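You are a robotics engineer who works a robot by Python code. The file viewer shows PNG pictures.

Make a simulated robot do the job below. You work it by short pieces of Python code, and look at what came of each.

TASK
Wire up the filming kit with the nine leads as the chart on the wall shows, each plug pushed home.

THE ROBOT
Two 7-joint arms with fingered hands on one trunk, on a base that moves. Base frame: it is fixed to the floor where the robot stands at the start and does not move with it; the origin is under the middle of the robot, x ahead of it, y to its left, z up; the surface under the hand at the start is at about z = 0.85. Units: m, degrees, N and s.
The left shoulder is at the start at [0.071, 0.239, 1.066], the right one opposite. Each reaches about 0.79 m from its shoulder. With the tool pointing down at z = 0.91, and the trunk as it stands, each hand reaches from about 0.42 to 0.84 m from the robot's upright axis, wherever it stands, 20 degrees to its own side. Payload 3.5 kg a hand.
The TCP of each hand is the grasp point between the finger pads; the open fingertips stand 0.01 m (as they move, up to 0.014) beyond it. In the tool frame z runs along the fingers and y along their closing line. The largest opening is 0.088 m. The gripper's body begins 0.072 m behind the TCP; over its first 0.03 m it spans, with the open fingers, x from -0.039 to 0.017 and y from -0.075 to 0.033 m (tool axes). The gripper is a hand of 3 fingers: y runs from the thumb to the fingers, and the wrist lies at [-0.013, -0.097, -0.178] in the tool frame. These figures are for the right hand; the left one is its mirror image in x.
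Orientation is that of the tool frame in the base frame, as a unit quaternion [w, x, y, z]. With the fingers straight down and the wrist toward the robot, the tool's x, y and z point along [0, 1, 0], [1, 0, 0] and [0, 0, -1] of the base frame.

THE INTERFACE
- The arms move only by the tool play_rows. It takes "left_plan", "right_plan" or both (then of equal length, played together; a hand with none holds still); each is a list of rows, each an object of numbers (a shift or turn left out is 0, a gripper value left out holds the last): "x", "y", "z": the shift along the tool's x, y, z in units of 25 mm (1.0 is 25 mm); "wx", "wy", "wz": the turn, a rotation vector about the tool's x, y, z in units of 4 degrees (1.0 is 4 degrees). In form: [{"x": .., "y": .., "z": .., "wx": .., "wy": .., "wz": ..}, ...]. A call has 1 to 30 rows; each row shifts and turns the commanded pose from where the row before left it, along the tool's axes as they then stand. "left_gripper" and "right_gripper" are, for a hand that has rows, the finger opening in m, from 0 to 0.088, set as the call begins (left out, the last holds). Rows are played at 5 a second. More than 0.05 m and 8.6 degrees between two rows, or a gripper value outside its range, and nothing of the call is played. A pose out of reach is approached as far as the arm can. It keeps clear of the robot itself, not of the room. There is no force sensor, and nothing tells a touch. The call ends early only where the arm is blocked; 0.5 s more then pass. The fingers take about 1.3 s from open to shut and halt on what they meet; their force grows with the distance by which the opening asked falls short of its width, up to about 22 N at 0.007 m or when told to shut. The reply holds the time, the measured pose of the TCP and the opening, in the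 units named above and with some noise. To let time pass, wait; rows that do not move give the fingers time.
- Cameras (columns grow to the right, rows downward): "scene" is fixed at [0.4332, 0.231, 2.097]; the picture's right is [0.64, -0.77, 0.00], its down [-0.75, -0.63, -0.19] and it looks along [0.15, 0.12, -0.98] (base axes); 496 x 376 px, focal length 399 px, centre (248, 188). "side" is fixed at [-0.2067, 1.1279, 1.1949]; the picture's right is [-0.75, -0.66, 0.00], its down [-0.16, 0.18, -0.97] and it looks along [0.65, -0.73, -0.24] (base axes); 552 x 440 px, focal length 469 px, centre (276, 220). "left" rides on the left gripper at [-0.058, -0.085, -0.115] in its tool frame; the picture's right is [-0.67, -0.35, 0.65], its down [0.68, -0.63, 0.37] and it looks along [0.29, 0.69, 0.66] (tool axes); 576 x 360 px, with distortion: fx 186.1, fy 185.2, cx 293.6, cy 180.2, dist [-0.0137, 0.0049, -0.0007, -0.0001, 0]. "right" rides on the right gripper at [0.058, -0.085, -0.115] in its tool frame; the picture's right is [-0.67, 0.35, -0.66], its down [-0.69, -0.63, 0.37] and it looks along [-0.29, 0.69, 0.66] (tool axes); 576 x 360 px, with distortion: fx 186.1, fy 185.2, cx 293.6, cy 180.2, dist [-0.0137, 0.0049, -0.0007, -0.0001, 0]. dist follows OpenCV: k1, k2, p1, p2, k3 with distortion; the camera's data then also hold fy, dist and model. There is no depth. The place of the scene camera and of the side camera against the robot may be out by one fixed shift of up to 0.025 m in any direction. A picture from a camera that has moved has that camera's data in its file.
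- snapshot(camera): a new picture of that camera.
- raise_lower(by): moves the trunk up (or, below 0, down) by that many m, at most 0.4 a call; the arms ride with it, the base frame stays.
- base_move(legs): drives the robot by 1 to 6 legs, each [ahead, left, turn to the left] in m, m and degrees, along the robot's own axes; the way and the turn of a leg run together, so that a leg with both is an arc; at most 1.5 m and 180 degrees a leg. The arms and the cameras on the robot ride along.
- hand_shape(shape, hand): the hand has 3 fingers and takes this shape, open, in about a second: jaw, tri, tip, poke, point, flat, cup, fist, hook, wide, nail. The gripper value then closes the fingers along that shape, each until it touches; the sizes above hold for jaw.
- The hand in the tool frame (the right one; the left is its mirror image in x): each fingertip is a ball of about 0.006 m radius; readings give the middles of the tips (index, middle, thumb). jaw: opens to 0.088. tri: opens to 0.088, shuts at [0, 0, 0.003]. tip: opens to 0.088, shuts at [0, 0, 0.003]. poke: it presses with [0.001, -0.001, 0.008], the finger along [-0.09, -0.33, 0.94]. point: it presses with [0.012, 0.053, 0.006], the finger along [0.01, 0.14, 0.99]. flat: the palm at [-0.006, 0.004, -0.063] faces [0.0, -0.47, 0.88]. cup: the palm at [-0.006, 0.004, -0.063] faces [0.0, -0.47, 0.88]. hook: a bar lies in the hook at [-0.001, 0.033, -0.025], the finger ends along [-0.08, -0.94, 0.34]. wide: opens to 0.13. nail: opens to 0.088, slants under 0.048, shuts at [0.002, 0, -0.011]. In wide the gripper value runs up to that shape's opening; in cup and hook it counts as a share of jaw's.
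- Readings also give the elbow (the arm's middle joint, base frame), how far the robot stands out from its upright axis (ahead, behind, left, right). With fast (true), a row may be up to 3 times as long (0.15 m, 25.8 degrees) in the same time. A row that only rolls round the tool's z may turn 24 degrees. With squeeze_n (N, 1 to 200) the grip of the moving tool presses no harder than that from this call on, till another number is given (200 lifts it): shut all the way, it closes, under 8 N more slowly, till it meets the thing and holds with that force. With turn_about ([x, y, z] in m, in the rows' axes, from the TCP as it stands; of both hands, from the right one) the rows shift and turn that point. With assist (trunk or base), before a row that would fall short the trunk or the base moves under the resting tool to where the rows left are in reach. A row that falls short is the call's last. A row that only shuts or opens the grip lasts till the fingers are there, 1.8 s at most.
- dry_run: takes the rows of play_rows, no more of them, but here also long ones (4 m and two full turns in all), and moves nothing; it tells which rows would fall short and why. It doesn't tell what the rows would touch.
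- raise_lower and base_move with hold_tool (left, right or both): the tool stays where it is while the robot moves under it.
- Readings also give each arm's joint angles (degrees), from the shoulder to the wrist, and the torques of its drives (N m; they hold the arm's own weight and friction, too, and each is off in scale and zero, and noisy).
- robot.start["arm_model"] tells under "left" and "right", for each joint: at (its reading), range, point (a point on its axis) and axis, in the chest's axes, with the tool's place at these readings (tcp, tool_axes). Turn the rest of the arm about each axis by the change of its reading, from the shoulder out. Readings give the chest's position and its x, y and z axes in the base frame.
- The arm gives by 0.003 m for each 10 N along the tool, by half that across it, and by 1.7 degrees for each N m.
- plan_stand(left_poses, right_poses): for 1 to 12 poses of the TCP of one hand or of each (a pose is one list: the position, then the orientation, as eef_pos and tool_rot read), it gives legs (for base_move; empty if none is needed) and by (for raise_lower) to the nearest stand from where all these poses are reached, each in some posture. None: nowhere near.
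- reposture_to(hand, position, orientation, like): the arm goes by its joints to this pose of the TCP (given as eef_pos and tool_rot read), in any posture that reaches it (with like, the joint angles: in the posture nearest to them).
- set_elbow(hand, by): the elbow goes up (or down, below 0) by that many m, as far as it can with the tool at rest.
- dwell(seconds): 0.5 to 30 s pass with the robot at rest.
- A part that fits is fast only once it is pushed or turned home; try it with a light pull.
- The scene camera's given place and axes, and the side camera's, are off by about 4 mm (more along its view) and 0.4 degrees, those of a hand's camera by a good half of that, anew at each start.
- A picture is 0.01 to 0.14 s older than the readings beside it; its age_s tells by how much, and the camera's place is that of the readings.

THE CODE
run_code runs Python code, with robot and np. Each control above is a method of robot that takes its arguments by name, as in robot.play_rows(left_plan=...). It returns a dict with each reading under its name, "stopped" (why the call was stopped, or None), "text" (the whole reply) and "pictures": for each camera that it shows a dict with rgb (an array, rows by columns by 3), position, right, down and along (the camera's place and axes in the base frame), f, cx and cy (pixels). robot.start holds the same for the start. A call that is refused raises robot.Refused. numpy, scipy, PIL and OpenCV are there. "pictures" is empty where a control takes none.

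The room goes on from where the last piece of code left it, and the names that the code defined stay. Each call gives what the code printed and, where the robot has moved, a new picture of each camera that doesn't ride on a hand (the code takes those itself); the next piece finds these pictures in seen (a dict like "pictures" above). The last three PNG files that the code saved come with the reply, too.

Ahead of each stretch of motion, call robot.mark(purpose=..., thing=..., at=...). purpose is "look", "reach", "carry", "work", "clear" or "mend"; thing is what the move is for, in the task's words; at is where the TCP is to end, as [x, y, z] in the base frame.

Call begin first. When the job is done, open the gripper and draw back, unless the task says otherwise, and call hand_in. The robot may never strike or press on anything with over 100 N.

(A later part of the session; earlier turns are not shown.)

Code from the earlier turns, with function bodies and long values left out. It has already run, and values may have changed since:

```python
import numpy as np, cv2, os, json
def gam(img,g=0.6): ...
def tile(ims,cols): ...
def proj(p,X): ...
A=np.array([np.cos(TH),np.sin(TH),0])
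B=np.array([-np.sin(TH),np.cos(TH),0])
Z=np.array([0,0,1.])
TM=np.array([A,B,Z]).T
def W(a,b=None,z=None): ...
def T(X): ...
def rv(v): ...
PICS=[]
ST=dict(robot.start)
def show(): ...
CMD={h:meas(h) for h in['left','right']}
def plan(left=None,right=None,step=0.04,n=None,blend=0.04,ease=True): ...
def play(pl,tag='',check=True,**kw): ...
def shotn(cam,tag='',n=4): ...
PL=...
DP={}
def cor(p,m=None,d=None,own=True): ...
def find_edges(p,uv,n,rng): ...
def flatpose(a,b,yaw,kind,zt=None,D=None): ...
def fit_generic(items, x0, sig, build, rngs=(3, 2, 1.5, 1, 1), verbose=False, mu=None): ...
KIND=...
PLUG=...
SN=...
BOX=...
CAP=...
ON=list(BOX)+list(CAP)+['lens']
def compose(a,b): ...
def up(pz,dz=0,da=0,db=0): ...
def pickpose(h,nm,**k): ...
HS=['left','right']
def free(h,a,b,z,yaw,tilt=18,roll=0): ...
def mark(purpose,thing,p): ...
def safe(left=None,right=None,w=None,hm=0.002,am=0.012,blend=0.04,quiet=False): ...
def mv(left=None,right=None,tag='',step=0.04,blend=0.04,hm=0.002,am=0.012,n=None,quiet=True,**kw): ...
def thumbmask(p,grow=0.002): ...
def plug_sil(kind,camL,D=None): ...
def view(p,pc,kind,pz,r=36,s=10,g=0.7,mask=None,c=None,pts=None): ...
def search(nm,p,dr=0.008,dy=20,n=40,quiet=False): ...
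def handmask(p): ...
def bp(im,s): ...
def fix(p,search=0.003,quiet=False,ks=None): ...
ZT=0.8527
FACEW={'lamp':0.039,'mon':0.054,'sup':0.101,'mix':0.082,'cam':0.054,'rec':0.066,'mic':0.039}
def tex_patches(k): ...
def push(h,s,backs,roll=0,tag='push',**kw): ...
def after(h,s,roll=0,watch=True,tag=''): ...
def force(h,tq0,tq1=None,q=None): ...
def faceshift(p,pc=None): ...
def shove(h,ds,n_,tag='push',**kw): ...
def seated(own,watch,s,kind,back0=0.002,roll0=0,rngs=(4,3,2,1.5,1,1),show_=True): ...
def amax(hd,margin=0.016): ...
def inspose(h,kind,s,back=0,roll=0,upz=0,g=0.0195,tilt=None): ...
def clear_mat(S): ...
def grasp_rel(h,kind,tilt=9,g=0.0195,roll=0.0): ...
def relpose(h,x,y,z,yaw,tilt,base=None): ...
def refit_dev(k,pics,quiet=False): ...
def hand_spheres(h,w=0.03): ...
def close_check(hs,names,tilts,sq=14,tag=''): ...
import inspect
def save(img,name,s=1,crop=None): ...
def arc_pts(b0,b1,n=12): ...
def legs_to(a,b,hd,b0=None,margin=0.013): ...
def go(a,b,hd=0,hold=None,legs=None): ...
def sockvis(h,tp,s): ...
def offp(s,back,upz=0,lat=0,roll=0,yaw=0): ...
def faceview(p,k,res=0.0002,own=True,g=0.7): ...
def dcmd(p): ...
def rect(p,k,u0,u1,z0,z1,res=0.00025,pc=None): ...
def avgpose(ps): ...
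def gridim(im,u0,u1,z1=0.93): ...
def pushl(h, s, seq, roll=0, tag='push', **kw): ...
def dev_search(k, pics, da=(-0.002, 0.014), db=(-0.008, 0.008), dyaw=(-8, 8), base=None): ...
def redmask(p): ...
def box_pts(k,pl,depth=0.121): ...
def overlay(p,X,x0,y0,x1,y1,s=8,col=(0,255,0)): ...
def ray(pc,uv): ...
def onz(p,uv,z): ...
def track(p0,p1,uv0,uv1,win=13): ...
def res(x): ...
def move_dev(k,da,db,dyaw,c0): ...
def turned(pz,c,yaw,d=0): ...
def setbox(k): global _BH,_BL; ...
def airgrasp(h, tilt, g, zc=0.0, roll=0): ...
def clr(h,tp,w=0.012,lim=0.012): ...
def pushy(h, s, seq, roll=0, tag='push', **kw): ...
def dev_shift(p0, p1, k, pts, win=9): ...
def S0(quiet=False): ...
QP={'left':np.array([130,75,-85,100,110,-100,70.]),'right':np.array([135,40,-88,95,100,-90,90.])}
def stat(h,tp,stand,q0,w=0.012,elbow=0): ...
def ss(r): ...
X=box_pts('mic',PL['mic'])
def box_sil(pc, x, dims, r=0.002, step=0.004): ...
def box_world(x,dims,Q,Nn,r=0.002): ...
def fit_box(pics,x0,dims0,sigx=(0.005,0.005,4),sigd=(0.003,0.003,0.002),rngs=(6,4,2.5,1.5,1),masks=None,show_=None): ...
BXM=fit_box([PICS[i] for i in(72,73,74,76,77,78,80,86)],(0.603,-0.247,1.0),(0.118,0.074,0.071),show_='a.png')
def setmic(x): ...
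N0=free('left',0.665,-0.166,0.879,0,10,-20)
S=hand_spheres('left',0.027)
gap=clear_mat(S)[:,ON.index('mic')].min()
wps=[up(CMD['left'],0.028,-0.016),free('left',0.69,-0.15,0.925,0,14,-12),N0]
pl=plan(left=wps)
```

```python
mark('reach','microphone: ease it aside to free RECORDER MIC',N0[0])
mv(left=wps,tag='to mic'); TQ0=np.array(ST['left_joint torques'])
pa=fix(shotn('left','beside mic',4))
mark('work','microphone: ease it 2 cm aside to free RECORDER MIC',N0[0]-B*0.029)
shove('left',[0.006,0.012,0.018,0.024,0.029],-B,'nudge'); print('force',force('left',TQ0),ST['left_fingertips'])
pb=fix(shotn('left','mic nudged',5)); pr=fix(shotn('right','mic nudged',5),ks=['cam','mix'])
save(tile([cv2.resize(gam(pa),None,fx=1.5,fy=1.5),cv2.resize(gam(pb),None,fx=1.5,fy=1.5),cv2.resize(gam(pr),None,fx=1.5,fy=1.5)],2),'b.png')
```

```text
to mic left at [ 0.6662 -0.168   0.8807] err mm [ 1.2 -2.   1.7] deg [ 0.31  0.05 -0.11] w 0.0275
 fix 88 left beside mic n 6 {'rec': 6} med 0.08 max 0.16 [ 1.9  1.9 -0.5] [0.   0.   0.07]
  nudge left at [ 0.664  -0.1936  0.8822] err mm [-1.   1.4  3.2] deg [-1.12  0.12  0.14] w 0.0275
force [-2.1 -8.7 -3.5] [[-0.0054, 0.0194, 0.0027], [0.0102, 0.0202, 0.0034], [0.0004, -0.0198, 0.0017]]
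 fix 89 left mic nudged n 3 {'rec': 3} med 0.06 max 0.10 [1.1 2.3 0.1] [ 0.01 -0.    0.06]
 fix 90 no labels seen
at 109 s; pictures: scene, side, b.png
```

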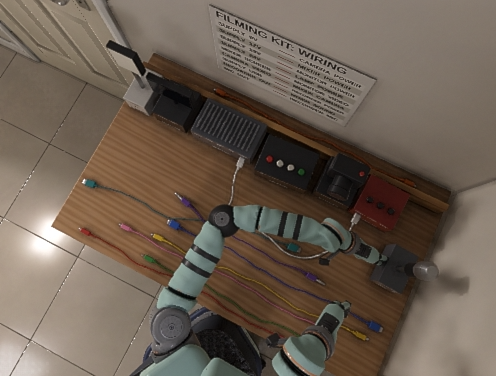

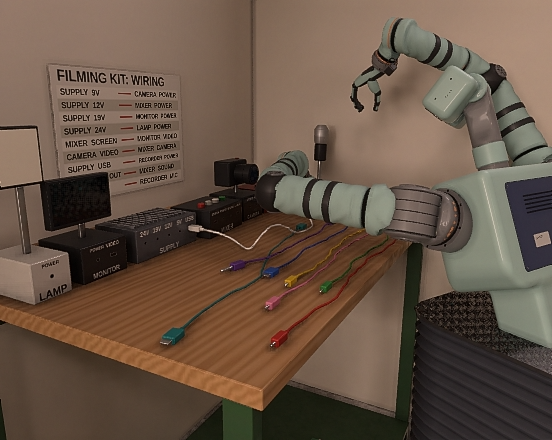

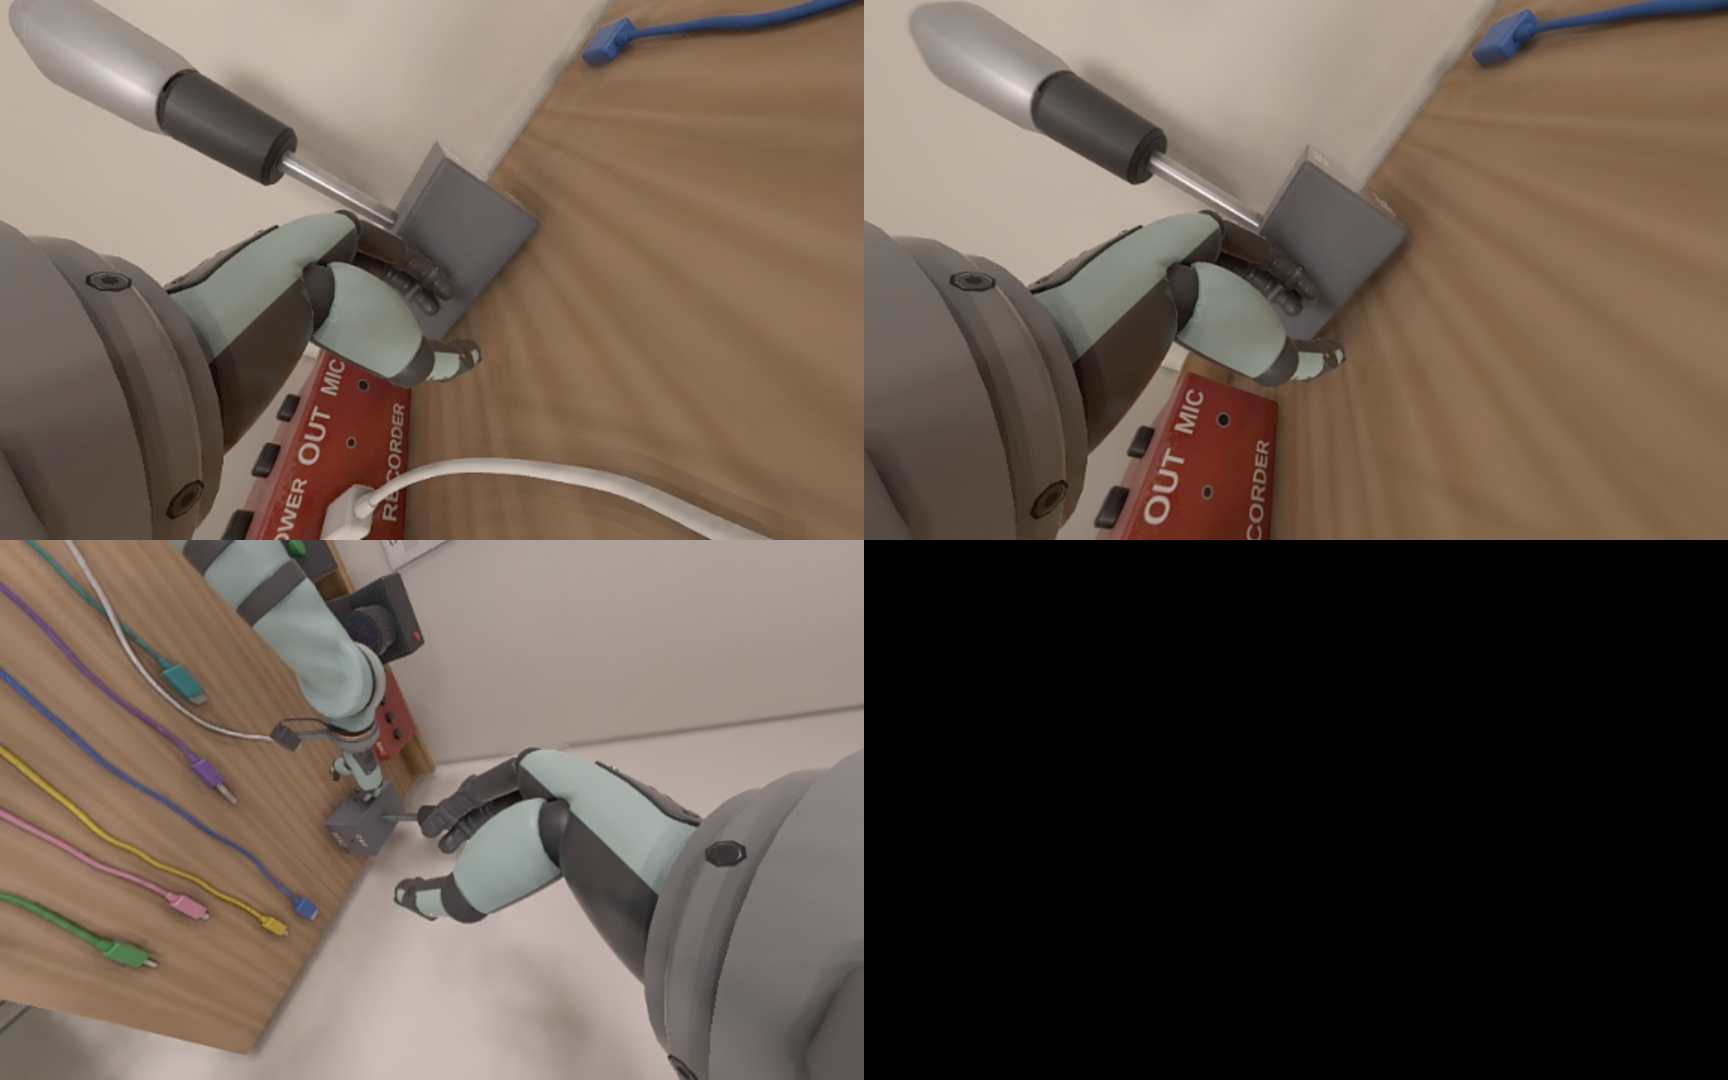

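```python
def mic_pts(x,tilt):
    X=box_pts('mic',[x[0],x[2],x[1]],0.1186); R=rv([0,0,x[2]]); piv=W(x[0],x[1],ZT)-R@B*0.0375; c=W(x[0],x[1],0)+R@A*0.0593
    X=np.vstack([X,[c+Z*z for z in np.arange(0.925,1.121,0.005)]]); return piv+(X-piv)@rv(R@A*tilt).T
ims=[overlay(pa,mic_pts(BXM,0),0,0,380,250,2)]
for db,t in((-0.016,5),(-0.012,8)):
    ims.append(overlay(pb,mic_pts([BXM[0],BXM[1]+db,0.2],t),0,0,380,250,2))
ims.append(overlay(pr,mic_pts([BXM[0],BXM[1]-0.016,0.2],5),200,140,340,230,5))
save(tile(ims,2),'a.png')
```

```text
at 109 s; pictures: a.png
```

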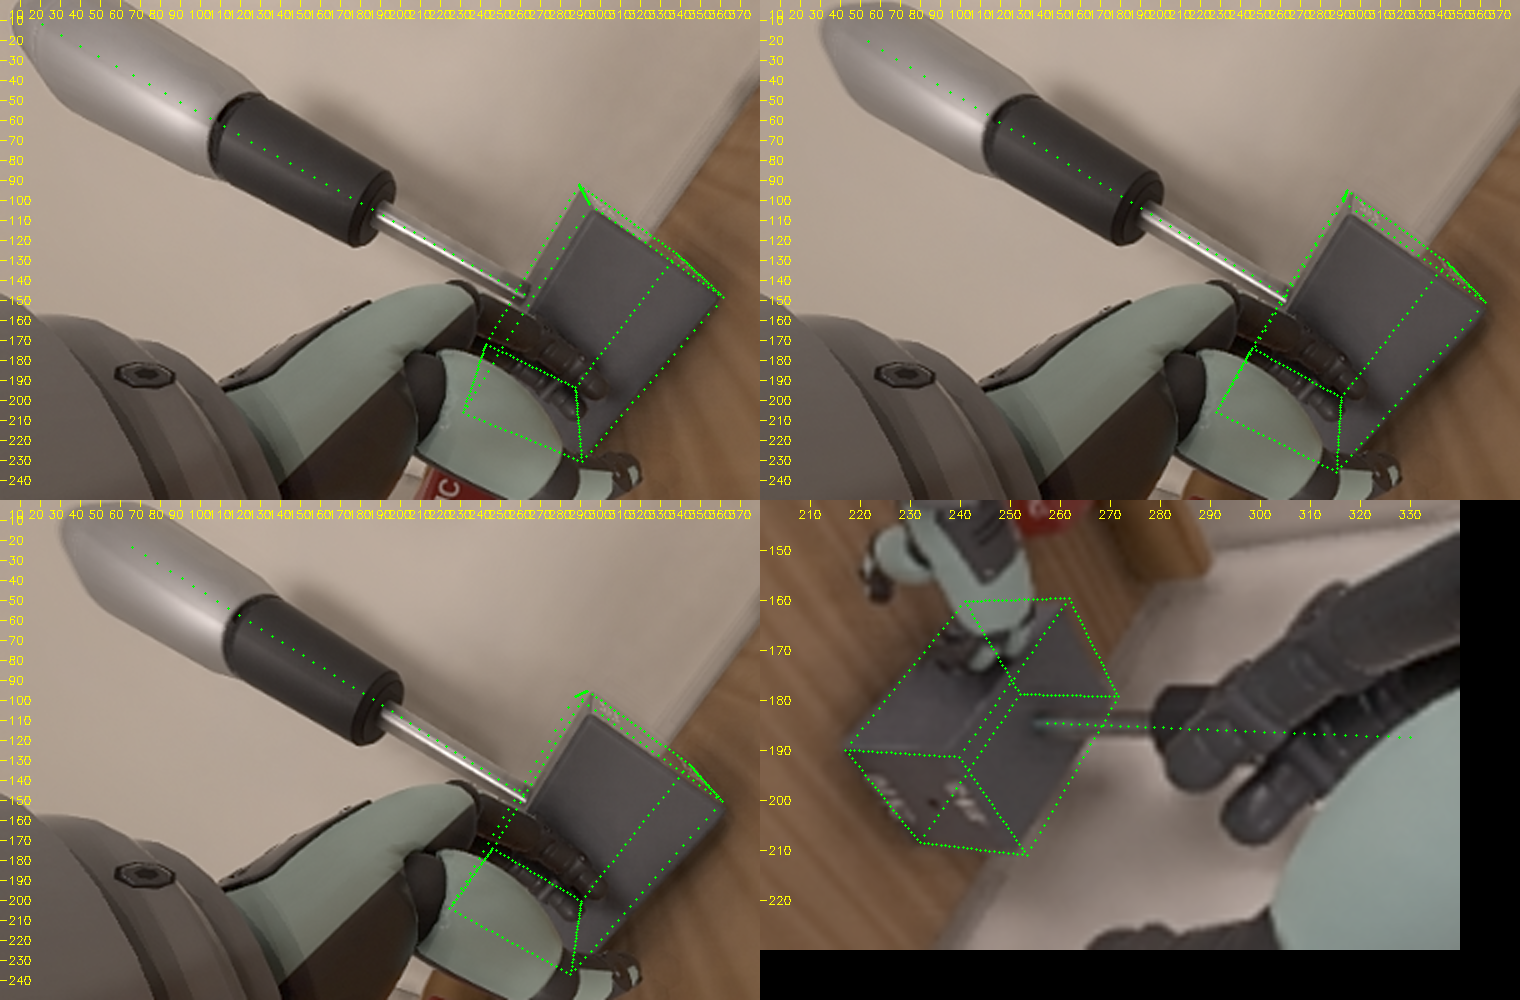

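```python
mark('clear','microphone: let it settle',CMD['left'][0]+B*0.02)
c0_=CMD['left']
play({'left':[up(c0_,-0.001,0,0.003),up(c0_,-0.002,0,0.006),up(c0_,-0.002,0,0.009),up(c0_,-0.002,0,0.013),up(c0_,0.0,0,0.018)]},'ease')
pb=fix(shotn('left','mic settled',5)); pr=shotn('right','mic settled',5); DP[pr['id']]=DP[83].copy()
BXM2=fit_box([pb,pr],(BXM[0],BXM[1]-0.016,0.2),BXM[3:],sigd=(1e-4,1e-4,1e-4),show_='b.png'); setmic(BXM2)
STEADY=free('left',BXM2[0]+0.024,BXM2[1]+0.02,0.924+0.009,0,0,-15)
print(clr('left',STEADY,0.004,0.02))
pk=pickpose('right','purpleR',tilt=12)
s=S0(); s.w['right']=0.03
s.move(left=[up(CMD['left'],0.075,-0.02,0.0),up(STEADY,0.02)],right=[up(pk,0.12,-0.03,-0.01),up(pk,0.015)],tag='both')
gr=grasp_rel('right','big',12)
for roll in(-40,-50):
  for el in(0,0.05):
    s2=s.copy(); s2.quiet=True; s2.w['right']=0.01; s2.w['left']=0.004
    s2.move(right=[up(pk,0.05),compose(offp('mic OUT',0.11,0.03,0.05,roll*0.7,-25),gr)])
    if el: s2.elbow('right',el)
    s2.quiet=False; s2.move(right=[compose(offp('mic OUT',0.06,0.0,0,roll),gr),compose(offp('mic OUT',-0.003,0,0,roll),gr)],left=[STEADY],tag='mic roll %d el %.2f'%(roll,el))
```

```text
ease left at [ 0.6622 -0.1783  0.8796] err mm [-2.8 -1.3  0.6] deg [ 0.2   0.06 -0.12] w 0.0274
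 fix 91 left mic settled n 5 {'rec': 5} med 0.08 max 0.13 [1.6 2.7 0.4] [ 0.01 -0.01  0.08]
 box [ 0.6026 -0.2609 -3.1499  0.1186  0.075   0.0713] sd [0.21 0.4  0.34 0.1  0.1  0.08] med 0.11 190
[('idx', 'mic', 1.7), ('mid', 'mic', 1.7), ('thb', 'mic', -3.2), ('idx2', 'mic', 14.0), ('mid2', 'micstem', 12.4), ('mid3', 'micstem', 8.2), ('kn1', 'michead', 15.9), ('kn2', 'michead', -0.7), ('thb2', 'mic', 7.5), ('palm', 'michead', 9.1)]
both | arms apart -3
   l lim 39(j5) q4 64 sv 0.062 hand -7 kn2/michead arm 47 flange/michead q [115  45 -66  64 125 -63  -1] el [0.54 0.16 1.04]
   r lim 6(j1) q4 77 sv 0.096 hand 38 idx3/table arm 27 elbow/rwall q [137  28 -90  95 101 -88  98] el [ 0.28 -0.26  1.11]
mic roll -40 el 0.00 | arms apart -0
   l lim 39(j5) q4 64 sv 0.068 hand -7 kn2/michead arm 47 flange/michead q [113  45 -66  65 124 -60  -2] el [0.54 0.16 1.03]
   r lim 30(j5) q4 53 sv 0.069 hand -0 mid2/mic arm -60 elbow/rwall q [ 120   28  -68   53  126 -115  -34] el [ 0.29 -0.29  1.04]
mic roll -40 el 0.05 | arms apart -0
   l lim 39(j5) q4 64 sv 0.068 hand -7 kn2/michead arm 47 flange/michead q [113  45 -66  65 124 -60  -2] el [0.54 0.16 1.03]
   r lim 25(j5) q4 54 sv 0.065 hand -0 mid2/mic arm -48 elbow/rwall q [ 127   30  -86   54  135 -103  -41] el [ 0.28 -0.29  1.07]
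mic roll -50 el 0.00 | arms apart -2
   l lim 39(j5) q4 64 sv 0.068 hand -7 kn2/michead arm 47 flange/michead q [113  45 -66  65 124 -60  -2] el [0.54 0.16 1.03]
   r lim 28(j5) q4 55 sv 0.071 hand -0 mid2/mic arm -41 elbow/rwall q [ 121   25  -71   55  121 -119  -30] el [ 0.3  -0.28  1.04]
mic roll -50 el 0.05 | arms apart -2
   l lim 39(j5) q4 64 sv 0.068 hand -7 kn2/michead arm 47 flange/michead q [113  45 -66  65 124 -60  -2] el [0.54 0.16 1.03]
   r lim 23(j5) q4 55 sv 0.068 hand -0 mid2/mic arm -25 elbow/rwall q [ 129   27  -90   55  131 -105  -37] el [ 0.29 -0.27  1.08]
at 110 s; pictures: scene, side, b.png
```

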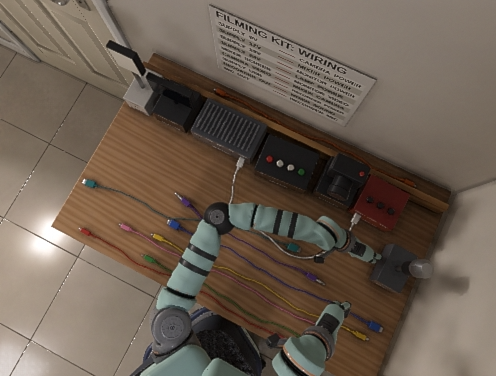

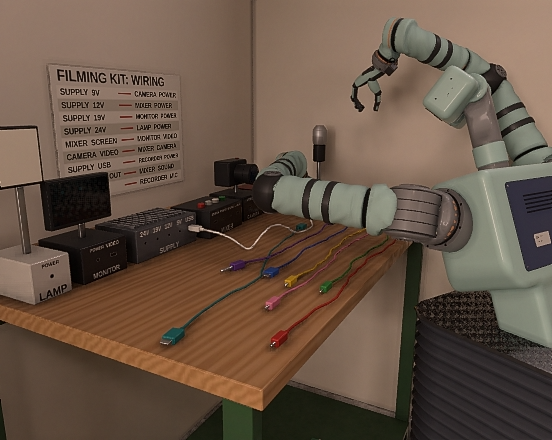

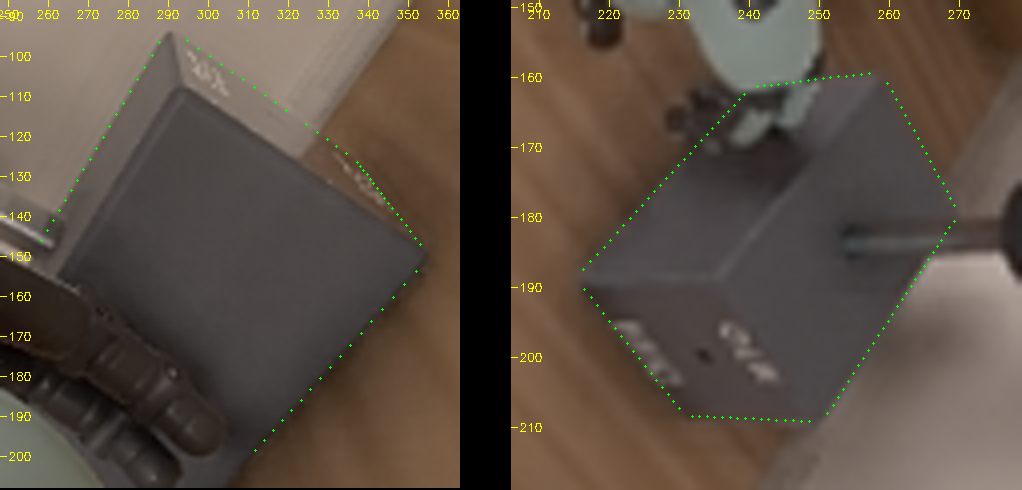

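```python
def pair(Sa,Sb):
    D=np.linalg.norm(Sa[:,None,:3]-Sb[None,:,:3],axis=2)-Sa[:,None,3]-Sb[None,:,3]; i,j=np.unravel_index(D.argmin(),D.shape); return int(D[i,j]*1000),SN[i],SN[j]
pkL=pickpose('left','purpleL',tilt=12); pkR=pickpose('right','purpleR',tilt=12)
print('pick stands')
for a0,tr in((0.0,-0.072),(-0.05,-0.072),(0.03,0.0)):
  for hd in(0,-8,-15):
    for b0 in(0.17,0.22,0.27):
        st=(min(a0,amax(hd)),b0,hd,tr); print(st,'L',ss(stat('left',pkL,st,QP['left'])),'| R',ss(stat('right',pkR,st,QP['right'])))
print('mic stands')
grR=grasp_rel('right','big',12)
for roll in(-40,-55):
 for hd in(-34,-30,-26):
  for b0 in(0.15,0.18,0.21):
    st=(amax(hd),b0,hd,-0.072); q0=[120,28,-68,53,126,-115,-34]
    ST_=free('left',BXM2[0]+0.03,BXM2[1]+0.022,0.924+0.012,0,5,-30); rl=stat('left',ST_,st,[113,45,-66,65,124,-60,-2],0.004); r1=stat('right',compose(offp('mic OUT',0.06,0,0,roll),grR),st,q0); r2=stat('right',compose(offp('mic OUT',-0.003,0,0,roll),grR),st,q0)
    print(roll,hd,b0,'R start',ss(r1),'| R end',ss(r2),'| L',ss(rl),pair(rl['S'],r2['S']),pair(rl['S'],r1['S']))
print(clr('left',ST_,0.004,0.02))
```

```text
pick stands
(0.0, 0.17, 0, -0.072) L lim19(j4) q4 124 92 flange/table | R lim13(j4) q4 130 19 elbow/rwall
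(0.0, 0.22, 0, -0.072) L lim22(j4) q4 121 92 flange/table | R lim13(j4) q4 130 39 elbow/rwall
(0.0, 0.27, 0, -0.072) L lim25(j4) q4 118 92 flange/table | R lim15(j4) q4 128 68 elbow/rwall
(0.0, 0.17, -8, -0.072) L lim12(j4) q4 131 92 flange/table | R lim21(j4) q4 122 25 elbow/rwall
(0.0, 0.22, -8, -0.072) L lim13(j4) q4 130 92 flange/table | R lim21(j4) q4 122 42 elbow/rwall
(0.0, 0.27, -8, -0.072) L lim17(j4) q4 126 92 flange/table | R lim22(j4) q4 121 67 elbow/rwall
(0.0, 0.17, -15, -0.072) L lim7(j4) q4 136 92 flange/table | R lim29(j4) q4 114 31 elbow/rwall
(0.0, 0.22, -15, -0.072) L lim7(j4) q4 136 92 flange/table | R lim28(j4) q4 115 48 elbow/rwall
(0.0, 0.27, -15, -0.072) L lim10(j4) q4 133 92 flange/table | R lim28(j4) q4 115 71 elbow/rwall
(-0.05, 0.17, 0, -0.072) L lim31(j4) q4 112 92 flange/table | R lim25(j4) q4 118 33 elbow/rwall
(-0.05, 0.22, 0, -0.072) L lim33(j4) q4 110 92 flange/table | R lim25(j4) q4 118 54 elbow/rwall
(-0.05, 0.27, 0, -0.072) L lim37(j4) q4 106 92 flange/table | R lim26(j4) q4 117 83 elbow/rwall
(-0.05, 0.17, -8, -0.072) L lim23(j4) q4 120 92 flange/table | R lim33(j4) q4 110 40 elbow/rwall
(-0.05, 0.22, -8, -0.072) L lim25(j4) q4 118 92 flange/table | R lim33(j4) q4 110 59 elbow/rwall
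(-0.05, 0.27, -8, -0.072) L lim28(j4) q4 115 92 flange/table | R lim34(j4) q4 109 84 elbow/rwall
(-0.05, 0.17, -15, -0.072) L lim18(j4) q4 125 92 flange/table | R lim42(j4) q4 101 49 elbow/rwall
(-0.05, 0.22, -15, -0.072) L lim18(j4) q4 125 92 flange/table | R lim41(j4) q4 102 67 elbow/rwall
(-0.05, 0.27, -15, -0.072) L lim21(j4) q4 122 92 flange/table | R lim41(j4) q4 102 91 elbow/rwall
(0.03, 0.17, 0, 0.0) L lim21(j4) q4 122 92 flange/table | R lim15(j4) q4 128 32 elbow/rwall
(0.03, 0.22, 0, 0.0) L lim23(j4) q4 120 92 flange/table | R lim14(j4) q4 129 48 elbow/rwall
(0.03, 0.27, 0, 0.0) L lim27(j4) q4 116 92 flange/table | R lim16(j4) q4 127 75 elbow/rwall
(0.03, 0.17, -8, 0.0) L lim13(j4) q4 130 92 flange/table | R lim22(j4) q4 121 36 elbow/rwall
(0.03, 0.22, -8, 0.0) L lim15(j4) q4 128 92 flange/table | R lim22(j4) q4 121 52 elbow/rwall
(0.03, 0.27, -8, 0.0) L lim18(j4) q4 125 92 flange/table | R lim23(j4) q4 120 76 elbow/rwall
(0.03, 0.17, -15, 0.0) L lim7(j4) q4 136 92 flange/table | R lim30(j4) q4 113 42 elbow/rwall
(0.03, 0.22, -15, 0.0) L lim8(j4) q4 135 92 flange/table | R lim29(j4) q4 114 58 elbow/rwall
(0.03, 0.27, -15, 0.0) L lim11(j4) q4 132 92 flange/table | R lim30(j4) q4 113 81 elbow/rwall
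mic stands
-40 -34 0.15 R start lim38(j5) q4 66 -1 elbow/rwall | R end lim24(j4) q4 26 36 wrist/michead | L lim54(j5) q4 74 73 flange/michead (2, 'kn1', 'flange') (62, 'kn1', 'flange')
-40 -34 0.18 R start lim39(j5) q4 63 20 elbow/rwall | R end lim9(j4) q4 11 36 wrist/michead | L lim53(j5) q4 66 73 flange/michead (2, 'kn1', 'flange') (62, 'kn1', 'flange')
-40 -34 0.21 R start lim39(j5) q4 60 44 elbow/rwall | R end ERR8 lim6(j4) q4 8 36 wrist/michead | L lim51(j5) q4 56 73 flange/michead (1, 'kn1', 'flange') (62, 'kn1', 'flange')
-40 -30 0.15 R start lim37(j5) q4 74 -20 elbow/rwall | R end lim41(j5) q4 46 36 wrist/michead | L lim53(j5) q4 68 73 flange/michead (2, 'kn1', 'flange') (62, 'kn1', 'flange')
-40 -30 0.18 R start lim37(j5) q4 72 1 elbow/rwall | R end lim40(j4) q4 42 36 wrist/michead | L lim51(j5) q4 59 73 flange/michead (2, 'kn1', 'flange') (62, 'kn1', 'flange')
-40 -30 0.21 R start lim38(j5) q4 69 24 elbow/rwall | R end lim34(j4) q4 36 36 wrist/michead | L lim46(j4) q4 48 73 flange/michead (2, 'kn1', 'flange') (62, 'kn1', 'flange')
-40 -26 0.15 R start lim36(j5) q4 82 -35 elbow/rwall | R end lim39(j5) q4 58 14 elbow/rwall | L lim51(j5) q4 62 73 flange/michead (2, 'kn1', 'flange') (62, 'kn1', 'flange')
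-40 -26 0.18 R start lim36(j5) q4 80 -14 elbow/rwall | R end lim40(j5) q4 55 36 wrist/michead | L lim49(j5) q4 52 73 flange/michead (2, 'kn1', 'flange') (62, 'kn1', 'flange')
-40 -26 0.21 R start lim36(j5) q4 77 8 elbow/rwall | R end lim41(j5) q4 51 36 wrist/michead | L lim35(j4) q4 37 73 flange/michead (2, 'kn1', 'flange') (62, 'kn1', 'flange')
-55 -34 0.15 R start lim44(j5) q4 69 17 elbow/rwall | R end lim31(j4) q4 33 52 flange/mic | L lim54(j5) q4 74 73 flange/michead (-3, 'palm2', 'flange') (40, 'hcam', 'flange2')
-55 -34 0.18 R start lim46(j5) q4 67 35 elbow/rwall | R end lim28(j4) q4 30 52 flange/mic | L lim53(j5) q4 66 73 flange/michead (-3, 'palm2', 'flange') (40, 'hcam', 'flange2')
-55 -34 0.21 R start lim47(j6) q4 65 55 elbow/rwall | R end lim22(j4) q4 24 52 flange/mic | L lim51(j5) q4 56 73 flange/michead (-3, 'palm2', 'flange') (40, 'hcam', 'flange2')
-55 -30 0.15 R start lim42(j5) q4 77 0 elbow/rwall | R end lim48(j4) q4 50 52 flange/mic | L lim53(j5) q4 68 73 flange/michead (-3, 'palm2', 'flange') (40, 'hcam', 'flange2')
-55 -30 0.18 R start lim44(j5) q4 76 16 elbow/rwall | R end lim46(j4) q4 48 52 flange/mic | L lim51(j5) q4 59 73 flange/michead (-3, 'palm2', 'flange') (40, 'hcam', 'flange2')
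-55 -30 0.21 R start lim46(j5) q4 74 36 elbow/rwall | R end lim43(j4) q4 45 52 flange/mic | L lim46(j4) q4 48 73 flange/michead (-3, 'palm2', 'flange') (40, 'hcam', 'flange2')
-55 -26 0.15 R start lim41(j5) q4 85 -16 elbow/rwall | R end lim46(j6) q4 62 31 elbow/rwall | L lim51(j5) q4 62 73 flange/michead (-3, 'palm2', 'flange') (40, 'hcam', 'flange2')
-55 -26 0.18 R start lim42(j5) q4 84 1 elbow/rwall | R end lim47(j6) q4 60 50 elbow/rwall | L lim49(j5) q4 52 73 flange/michead (-3, 'palm2', 'flange') (40, 'hcam', 'flange2')
-55 -26 0.21 R start lim44(j5) q4 82 21 elbow/rwall | R end lim48(j6) q4 58 52 flange/mic | L lim35(j4) q4 37 73 flange/michead (-3, 'palm2', 'flange') (40, 'hcam', 'flange2')
[('idx', 'mic', 6.5), ('mid', 'mic', 7.6), ('thb', 'mic', -1.8), ('mid2', 'micstem', 10.7), ('mid3', 'micstem', 7.0), ('kn2', 'michead', 9.1), ('thb2', 'mic', 6.1)]
at 110 s; pictures: none, as the robot has not moved
```

```python
PS=(-0.01,0.22,-5); RS2=(amax(-33),0.105,-33); MS=(amax(-30),0.22,-30)
tL,tR=14,18
pkL=pickpose('left','purpleL',tilt=tL); pkR=pickpose('right','purpleR',tilt=tR); grL=grasp_rel('left','big',tL); grR=grasp_rel('right','big',tR)
s=S0(); liftL=[up(CMD['left'],0.06,-0.01,0.015),free('left',0.60,-0.03,0.99,15,14)]
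s.move(left=liftL,tag='lift'); s.go(*PS)
s.move(left=[up(pkL,0.07),up(pkL,0.012)],right=[up(pkR,0.10),up(pkR,0.012)],tag='hover',w=0.03)
s.move(left=[pkL],right=[pkR],tag='down')
cL=relpose('left',0.58,0.16,0.99,25,tL,PS); cR=relpose('right',0.52,0.02,1.0,-60,tR,PS)
s.move(left=[up(pkL,0.04,0,-0.01),cL],right=[up(pkR,0.04,0,0.01),cR],tag='carry',w=0.01); s.go(*RS2); print(T(s.t['left'][0]),T(s.t['right'][0]))
s.move(left=[compose(offp('rec MIC',0.11,0.04,0.03,-8),grL),compose(offp('rec MIC',0.036,0,0,-12),grL)],tag='to MIC')
s.move(left=[compose(offp('rec MIC',-0.003,0,0,-12,-3),grL)],tag='ins')
STEADY=free('left',BXM2[0]+0.034,BXM2[1]+0.024,0.924+0.012,0,0,-35)
s.move(left=[compose(offp('rec MIC',0.02,0.05,0,-12),grL),free('left',0.66,-0.14,0.99,0,5,-25)],tag='off'); s.go(*MS); print(T(s.t['left'][0]),T(s.t['right'][0]))
s.w['left']=0.004
s.move(left=[up(STEADY,0.035,0,0.03),up(STEADY,0.004)],right=[compose(offp('mic OUT',0.11,0.03,0.05,-35,-20),grR),compose(offp('mic OUT',0.06,0,0,-45),grR)],tag='to OUT')
s.move(left=[STEADY],right=[compose(offp('mic OUT',-0.003,0,0,-45),grR)],tag='ins'); print(clr('left',STEADY,0.004,0.02))
```

```text
lift | arms apart 94
   l lim 36(j4) q4 85 sv 0.064 hand 15 idx3/mic arm 67 wrist/lens q [127  80 -75 108 119 -81  34] el [0.51 0.33 1.1 ]
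base[-0.01   0.22  -5.    -0.078] | arms apart 94
   l lim 36(j4) q4 108 sv 0.106 hand 126 mid3/lens arm 77 shoulder/table q [127  80 -75 108 119 -81  34] el [0.36 0.63 1.1 ]
   r lim 4(j1) q4 73 sv 0.093 hand 229 mid2/michead arm 85 elbow/rwall q [ 166   36  -84   73  141 -121   79] el [ 0.28 -0.02  1.24]
hover | arms apart 106
   l lim 19(j4) q4 109 sv 0.102 hand 34 idx3/table arm 104 flange/table q [127  78 -91 125  97 -92  93] el [0.36 0.63 1.09]
   r lim 5(j1) q4 78 sv 0.098 hand 34 idx3/table arm 53 elbow/rwall q [131  80 -98 124  97 -97  98] el [ 0.28 -0.25  1.1 ]
down | arms apart 219
   l lim 18(j4) q4 126 sv 0.101 hand 22 idx3/table arm 92 flange/table q [125  78 -91 126  94 -91  94] el [0.37 0.63 1.09]
   r lim 19(j4) q4 125 sv 0.102 hand 22 idx3/table arm 52 elbow/rwall q [130  79 -98 125  95 -96  99] el [ 0.28 -0.25  1.1 ]
carry | arms apart 64
   l lim 20(j4) q4 104 sv 0.102 hand 41 idx3/table arm 111 flange/table q [123  79 -71 104 130 -77   8] el [0.36 0.64 1.09]
   r lim 20(j4) q4 105 sv 0.104 hand 37 idx3/table arm 55 elbow/rwall q [147  47 -84 105 117 -98  86] el [ 0.34 -0.09  1.18]
base[  0.006   0.105 -33.     -0.078] | arms apart 64
   l lim 34(j5) q4 104 sv 0.102 hand 138 mid3/mic arm 71 shoulder/table q [123  79 -71 104 130 -77   8] el [0.53 0.3  1.09]
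   r lim 23(j1) q4 105 sv 0.117 hand 156 mid3/mic arm -36 elbow/rwall q [147  47 -84 105 117 -98  86] el [ 0.17 -0.33  1.18]
[ 0.5791 -0.0767  0.99  ] [ 0.4526 -0.1614  1.    ]
to MIC | arms apart 68
   l lim 37(j5) q4 73 sv 0.071 hand 5 mid3/mic arm 39 wrist/lens q [107  60 -68  73 118 -55 -15] el [0.56 0.21 1.02]
ins | arms apart 153
   l lim 36(j5) q4 56 sv 0.062 hand 5 mid3/mic arm 3 wrist/lens q [106  54 -64  56 128 -63 -29] el [0.55 0.18 1.01]
off | arms apart 136
   l lim 35(j5) q4 59 sv 0.065 hand 11 idx3/mic arm 21 wrist/lens q [107  74 -61  87 129 -52  -9] el [0.55 0.28 1.04]
base[  0.008   0.22  -30.     -0.078] | arms apart 139
   l lim 35(j5) q4 87 sv 0.076 hand 65 mid3/lens arm 66 shoulder/table q [107  74 -61  87 129 -52  -9] el [0.54 0.42 1.04]
   r lim 23(j1) q4 105 sv 0.117 hand 159 idx3/table arm -15 elbow/rwall q [147  47 -84 105 117 -98  86] el [ 0.2  -0.21  1.18]
[0.6748 0.0096 0.99  ] [ 0.4688 -0.0227  1.    ]
to OUT | arms apart 82
   l lim 36(j5) q4 43 sv 0.043 hand 2 thb/mic arm 62 elbow/table q [110  28 -57  43 126 -43 -28] el [0.51 0.19 0.99]
   r lim 25(j1) q4 79 sv 0.100 hand 22 idx3/table arm 12 elbow/rwall q [ 113   51  -67   79  121 -112  -40] el [ 0.21 -0.28  1.03]
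ins | arms apart 21
   l lim 38(j5) q4 43 sv 0.043 hand -2 thb/mic arm 59 elbow/table q [109  28 -57  43 126 -42 -28] el [0.51 0.2  0.99]
   r lim 44(j5) q4 53 sv 0.069 hand 1 mid2/mic arm 26 elbow/rwall q [ 115   37  -66   53  116 -110  -52] el [ 0.26 -0.23  1.03]
[('idx', 'mic', 7.6), ('mid', 'mic', 7.6), ('thb', 'mic', -2.2), ('mid2', 'micstem', 9.2), ('mid3', 'micstem', 5.2), ('kn2', 'michead', 12.2), ('thb2', 'mic', 5.4)]
at 110 s; pictures: none, as the robot has not moved
```

```python
s=S0(True); s.move(left=liftL); s.go(*PS); s.move(left=[up(pkL,0.07),pkL],right=[up(pkR,0.10),pkR],w=0.01); sP=s.copy()
RS2=(amax(-31),0.11,-31); out=[]
for x in(0.48,0.53):
 for y in(0.03,0.08):
  for z in(1.0,1.08):
   for yaw,tl in((-60,18),(-85,18),(-85,35)):
    s=sP.copy(); cR=relpose('right',x,y,z,yaw,tl,PS); cL=relpose('left',0.62,0.22,0.98,25,tL,PS)
    s.move(left=[up(pkL,0.04,0,-0.01),cL],right=[up(pkR,0.04,0,0.01),cR]); aa=s.aa; s.go(*RS2); r=s.log[-1][1]['right']; w=r['ca']; P=T(s.t['right'][0])
    s.move(left=[compose(offp('rec MIC',0.11,0.04,0.03,-8),grL),compose(offp('rec MIC',0.036,0,0,-12),grL)])
    print(x,y,z,yaw,tl,'wall %d'%(w[0]*1000),w[1],'lim %d'%r['m'],'apart %d %d'%(aa*1000,s.aa*1000),np.round(P,2),'dist %.2f'%np.linalg.norm(P-[0.72,-0.18,0.89]))
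```

```text
0.48 0.03 1.0 -60 18 wall -11 elbow lim 19 apart 150 82 [ 0.43 -0.11  1.  ] dist 0.31
0.48 0.03 1.0 -85 18 wall 42 elbow lim 11 apart 144 85 [ 0.43 -0.11  1.  ] dist 0.31
0.48 0.03 1.0 -85 35 wall 96 elbow lim 7 apart 128 70 [ 0.43 -0.11  1.  ] dist 0.31
0.48 0.03 1.08 -60 18 wall 4 elbow lim 12 apart 161 104 [ 0.43 -0.11  1.08] dist 0.35
0.48 0.03 1.08 -85 18 wall 58 elbow lim 4 apart 155 111 [ 0.43 -0.11  1.08] dist 0.35
0.48 0.03 1.08 -85 35 wall 100 elbow lim 3 apart 133 98 [ 0.43 -0.11  1.08] dist 0.35
0.48 0.08 1.0 -60 18 wall 29 elbow lim 18 apart 115 38 [ 0.46 -0.07  1.  ] dist 0.30
0.48 0.08 1.0 -85 18 wall 84 elbow lim 11 apart 109 41 [ 0.46 -0.07  1.  ] dist 0.30
0.48 0.08 1.0 -85 35 wall 140 elbow lim 7 apart 94 28 [ 0.46 -0.07  1.  ] dist 0.30
0.48 0.08 1.08 -60 18 wall 45 elbow lim 12 apart 126 66 [ 0.46 -0.07  1.08] dist 0.34
0.48 0.08 1.08 -85 18 wall 102 elbow lim 4 apart 124 70 [ 0.46 -0.07  1.08] dist 0.34
0.48 0.08 1.08 -85 35 wall 142 shoulder lim 3 apart 101 59 [ 0.46 -0.07  1.08] dist 0.34
0.53 0.03 1.0 -60 18 wall -17 elbow lim 24 apart 123 70 [ 0.48 -0.14  1.  ] dist 0.27
0.53 0.03 1.0 -85 18 wall 33 elbow lim 16 apart 122 75 [ 0.48 -0.14  1.  ] dist 0.27
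0.53 0.03 1.0 -85 35 wall 85 elbow lim 12 apart 102 59 [ 0.48 -0.14  1.  ] dist 0.27
0.53 0.03 1.08 -60 18 wall 2 elbow lim 17 apart 137 89 [ 0.48 -0.14  1.08] dist 0.31
0.53 0.03 1.08 -85 18 wall 54 elbow lim 10 apart 143 93 [ 0.48 -0.14  1.08] dist 0.31
0.53 0.03 1.08 -85 35 wall 101 elbow lim 7 apart 113 78 [ 0.48 -0.14  1.08] dist 0.31
0.53 0.08 1.0 -60 18 wall 22 elbow lim 23 apart 80 20 [ 0.5  -0.09  1.  ] dist 0.26
0.53 0.08 1.0 -85 18 wall 77 elbow lim 16 apart 79 30 [ 0.5  -0.09  1.  ] dist 0.26
0.53 0.08 1.0 -85 35 wall 130 elbow lim 13 apart 62 13 [ 0.5  -0.09  1.  ] dist 0.26
0.53 0.08 1.08 -60 18 wall 43 elbow lim 16 apart 97 41 [ 0.5  -0.09  1.08] dist 0.30
0.53 0.08 1.08 -85 18 wall 99 elbow lim 9 apart 102 47 [ 0.5  -0.09  1.08] dist 0.30
0.53 0.08 1.08 -85 35 wall 141 shoulder lim 7 apart 77 32 [ 0.5  -0.09  1.08] dist 0.30
at 110 s; pictures: none, as the robot has not moved
```

```python
mark('reach','purple lead: both plugs',pkL[0])
mv(left=liftL,tag='lift'); go(*PS); show()
mv(left=[up(pkL,0.07),up(pkL,0.014)],right=[up(pkR,0.10),up(pkR,0.014)],tag='hover',left_gripper=0.031,right_gripper=0.031)
def hover_fit(hs,names,tag,dr=0.006,dy=12,n=16):
    ims=[]; out={}
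    for h,nm in zip(hs,names):
        p=fix(shotn(h,tag,5)); dcmd(p); search(nm,p,dr,dy,n); k=KIND[nm[:-1]]; out[h]=p
        ims+= [view(p,cor(p),k,flatpose(*PLUG[nm],k),50,7,mask=thumbmask(p,0.001)),cv2.resize(gam(p),None,fx=1.5,fy=1.5)]
    save(tile(ims,2),'a.png'); return out
HP=hover_fit(HS,['purpleL','purpleR'],'purple hover')
```

```text
lift left at [ 0.5996 -0.0324  0.9907] err mm [-0.4 -2.4  0.7] deg [ 0.    0.01 -0.23] w 0.0276
legs [[-0.051, 0.101, 24.5]]
t 114.5 base [-0.008  0.221 -4.9  ] trunk [-0.074, 0.381] chest [0.078  0.214  0.9774] bow 22.0 out [0.628, 0.26, 0.508, 0.291]
left [0.5881 0.3375 0.9911] w 0.0276 elbow [0.3588 0.6322 1.1   ] q [126.8, 79.1, -74.7, 108.2, 117.6, -80.6, 35.0]
right [0.4903 0.2106 1.1702] w 0.0271 elbow [ 0.2847 -0.0204  1.2433] q [164.8, 36.5, -84.2, 74.4, 139.6, -120.4, 78.7]
  hover left at [0.5637 0.3695 0.8775] err mm [-0.5 -1.1  0.7] deg [0.03 0.21 0.05] w 0.0307
  hover right at [ 0.5289 -0.063   0.8788] err mm [-3.7 -2.5  1.9] deg [-0.09  0.21 -0.08] w 0.0295
 fix 93 left purple hover n 26 {'mix': 4, 'sup': 16, 'lamp': 6} med 0.07 max 0.27 [-0.3 -0.3 -1. ] [ 0.01  0.03 -0.03]
 tool minus cmd [-0.19 -1.07  0.49] [ 0.14  0.15 -0.01]
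Traceback (most recent call last):
  File "code114", line 11, in <module>
    HP=hover_fit(HS,['purpleL','purpleR'],'purple hover')
  File "code114", line 8, in hover_fit
    p=fix(shotn(h,tag,5)); dcmd(p); search(nm,p,dr,dy,n); k=KIND[nm[:-1]]; out[h]=p
                                    ~~~~~~^^^^^^^^^^^^^^
  File "code47", line 16, in search
    best.sort(key=lambda t:-t[0]); PLUG[nm]=list(best[0][1]); print(nm,'search',np.round(x0,4),'->',np.round(best[0][1],4),round(best[0][0],3)); refit(nm,[p],(1.5,1,1))
                                                 ~~~~^^^
IndexError: list index out of range
at 118 s; pictures: scene, side
```

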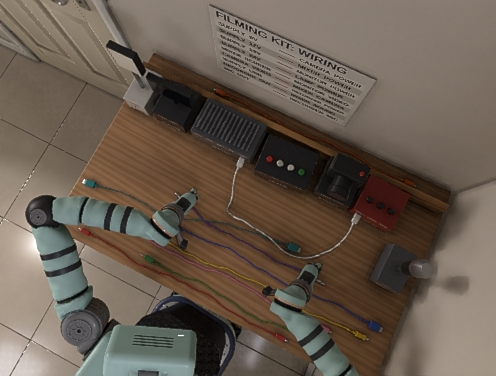

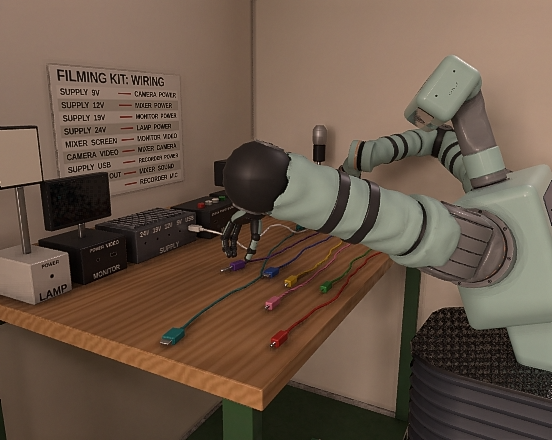

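```python
import traceback
p=PICS[-1]; k='big'
try: print(fit_generic([(p,cor(p),'x',thumbmask(p,0.001))],PLUG['purpleL'],(0.005,0.005,8),lambda x,key:(k,*flatpose(*x,k),None),(4,3,2,1.2)))
except Exception: traceback.print_exc()
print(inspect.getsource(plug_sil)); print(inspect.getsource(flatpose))
```

```text
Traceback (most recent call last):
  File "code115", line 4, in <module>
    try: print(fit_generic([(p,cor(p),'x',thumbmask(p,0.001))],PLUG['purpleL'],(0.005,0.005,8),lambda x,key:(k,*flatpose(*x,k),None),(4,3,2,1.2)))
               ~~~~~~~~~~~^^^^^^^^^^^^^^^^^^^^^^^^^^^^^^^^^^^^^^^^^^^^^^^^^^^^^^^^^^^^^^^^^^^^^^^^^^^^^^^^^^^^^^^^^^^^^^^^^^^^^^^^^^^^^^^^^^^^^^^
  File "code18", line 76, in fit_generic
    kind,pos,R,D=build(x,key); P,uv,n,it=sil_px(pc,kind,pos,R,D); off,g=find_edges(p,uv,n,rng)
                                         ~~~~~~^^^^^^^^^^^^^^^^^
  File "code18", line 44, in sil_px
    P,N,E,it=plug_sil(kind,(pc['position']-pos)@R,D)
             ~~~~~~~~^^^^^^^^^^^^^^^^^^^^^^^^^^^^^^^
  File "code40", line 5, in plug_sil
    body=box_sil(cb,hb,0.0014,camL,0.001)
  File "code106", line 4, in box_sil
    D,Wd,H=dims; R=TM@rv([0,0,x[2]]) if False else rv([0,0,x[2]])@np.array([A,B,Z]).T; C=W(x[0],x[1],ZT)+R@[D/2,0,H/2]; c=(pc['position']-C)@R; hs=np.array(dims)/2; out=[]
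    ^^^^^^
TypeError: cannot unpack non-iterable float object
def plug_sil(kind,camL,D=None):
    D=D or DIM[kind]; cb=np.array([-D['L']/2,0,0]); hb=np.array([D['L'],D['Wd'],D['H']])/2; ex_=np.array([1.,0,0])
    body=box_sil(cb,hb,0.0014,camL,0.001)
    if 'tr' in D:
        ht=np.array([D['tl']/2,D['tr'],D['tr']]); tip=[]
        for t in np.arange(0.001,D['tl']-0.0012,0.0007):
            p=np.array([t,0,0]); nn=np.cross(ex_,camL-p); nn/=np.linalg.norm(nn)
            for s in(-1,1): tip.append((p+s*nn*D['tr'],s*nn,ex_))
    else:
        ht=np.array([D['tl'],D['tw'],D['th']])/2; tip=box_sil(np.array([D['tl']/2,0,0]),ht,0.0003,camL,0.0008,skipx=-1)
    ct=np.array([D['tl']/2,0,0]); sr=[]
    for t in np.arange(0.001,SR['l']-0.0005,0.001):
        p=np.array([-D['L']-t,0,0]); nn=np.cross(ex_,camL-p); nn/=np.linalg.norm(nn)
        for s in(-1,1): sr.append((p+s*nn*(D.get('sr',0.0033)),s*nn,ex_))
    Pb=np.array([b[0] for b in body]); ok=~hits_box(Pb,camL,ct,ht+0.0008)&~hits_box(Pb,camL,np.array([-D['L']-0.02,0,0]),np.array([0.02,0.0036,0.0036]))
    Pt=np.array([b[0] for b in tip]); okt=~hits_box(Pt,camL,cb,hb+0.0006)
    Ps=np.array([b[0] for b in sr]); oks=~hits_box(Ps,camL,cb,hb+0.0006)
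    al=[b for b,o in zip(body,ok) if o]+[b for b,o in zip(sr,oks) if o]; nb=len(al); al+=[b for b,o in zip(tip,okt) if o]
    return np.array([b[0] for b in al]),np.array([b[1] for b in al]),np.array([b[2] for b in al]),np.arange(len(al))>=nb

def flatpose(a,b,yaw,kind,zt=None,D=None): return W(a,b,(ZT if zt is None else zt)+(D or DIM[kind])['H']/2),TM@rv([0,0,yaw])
at 118 s; pictures: none, as the robot has not moved
```

```python
import linecache, ast
def olddefs(name):
    out=[]
    for fn,v in list(linecache.cache.items()):
        if not str(fn).startswith('code') or len(v)<3: continue
        src=''.join(v[2])
        try: tree=ast.parse(src)
        except Exception: continue
        for nd in tree.body:
            if isinstance(nd,ast.FunctionDef) and (name is None or nd.name==name): out.append((int(fn[4:]),nd.name,ast.get_source_segment(src,nd)))
    return sorted(out)
defs=olddefs('box_sil'); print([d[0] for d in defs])
devbox_sil=box_sil
exec(defs[-2][2]); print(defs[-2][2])
exec(olddefs('fit_box')[-1][2].replace('box_sil(','devbox_sil('))
al=olddefs(None); old={n for i,n,_ in al if i<84}; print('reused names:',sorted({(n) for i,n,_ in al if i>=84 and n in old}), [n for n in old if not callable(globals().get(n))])
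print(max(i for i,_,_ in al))
HP=hover_fit(HS,['purpleL','purpleR'],'purple hover')
```

```text
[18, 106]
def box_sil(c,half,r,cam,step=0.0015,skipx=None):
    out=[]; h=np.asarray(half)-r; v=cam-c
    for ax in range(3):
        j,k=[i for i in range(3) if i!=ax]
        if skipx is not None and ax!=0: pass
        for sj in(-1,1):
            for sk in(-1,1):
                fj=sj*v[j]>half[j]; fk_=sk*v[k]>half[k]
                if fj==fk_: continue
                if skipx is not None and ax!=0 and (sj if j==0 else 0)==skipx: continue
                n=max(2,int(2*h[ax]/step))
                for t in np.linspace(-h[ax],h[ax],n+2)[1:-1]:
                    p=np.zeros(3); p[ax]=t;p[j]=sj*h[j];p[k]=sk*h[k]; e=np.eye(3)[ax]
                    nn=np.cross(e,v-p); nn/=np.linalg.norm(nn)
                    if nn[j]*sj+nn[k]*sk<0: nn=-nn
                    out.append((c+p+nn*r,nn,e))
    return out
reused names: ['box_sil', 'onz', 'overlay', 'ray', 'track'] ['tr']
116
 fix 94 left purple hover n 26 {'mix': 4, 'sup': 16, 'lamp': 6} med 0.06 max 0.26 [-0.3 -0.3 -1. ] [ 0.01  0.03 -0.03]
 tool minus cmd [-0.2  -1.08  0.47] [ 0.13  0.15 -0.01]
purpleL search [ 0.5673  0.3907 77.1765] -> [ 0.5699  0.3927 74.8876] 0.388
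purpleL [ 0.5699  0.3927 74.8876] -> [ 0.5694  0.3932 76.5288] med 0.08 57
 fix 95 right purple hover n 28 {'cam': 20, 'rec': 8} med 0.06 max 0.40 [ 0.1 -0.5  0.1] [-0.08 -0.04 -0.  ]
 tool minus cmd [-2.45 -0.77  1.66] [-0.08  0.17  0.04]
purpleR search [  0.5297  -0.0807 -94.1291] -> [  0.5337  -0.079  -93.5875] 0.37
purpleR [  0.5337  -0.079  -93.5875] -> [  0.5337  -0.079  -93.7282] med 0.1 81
at 118 s; pictures: a.png
```

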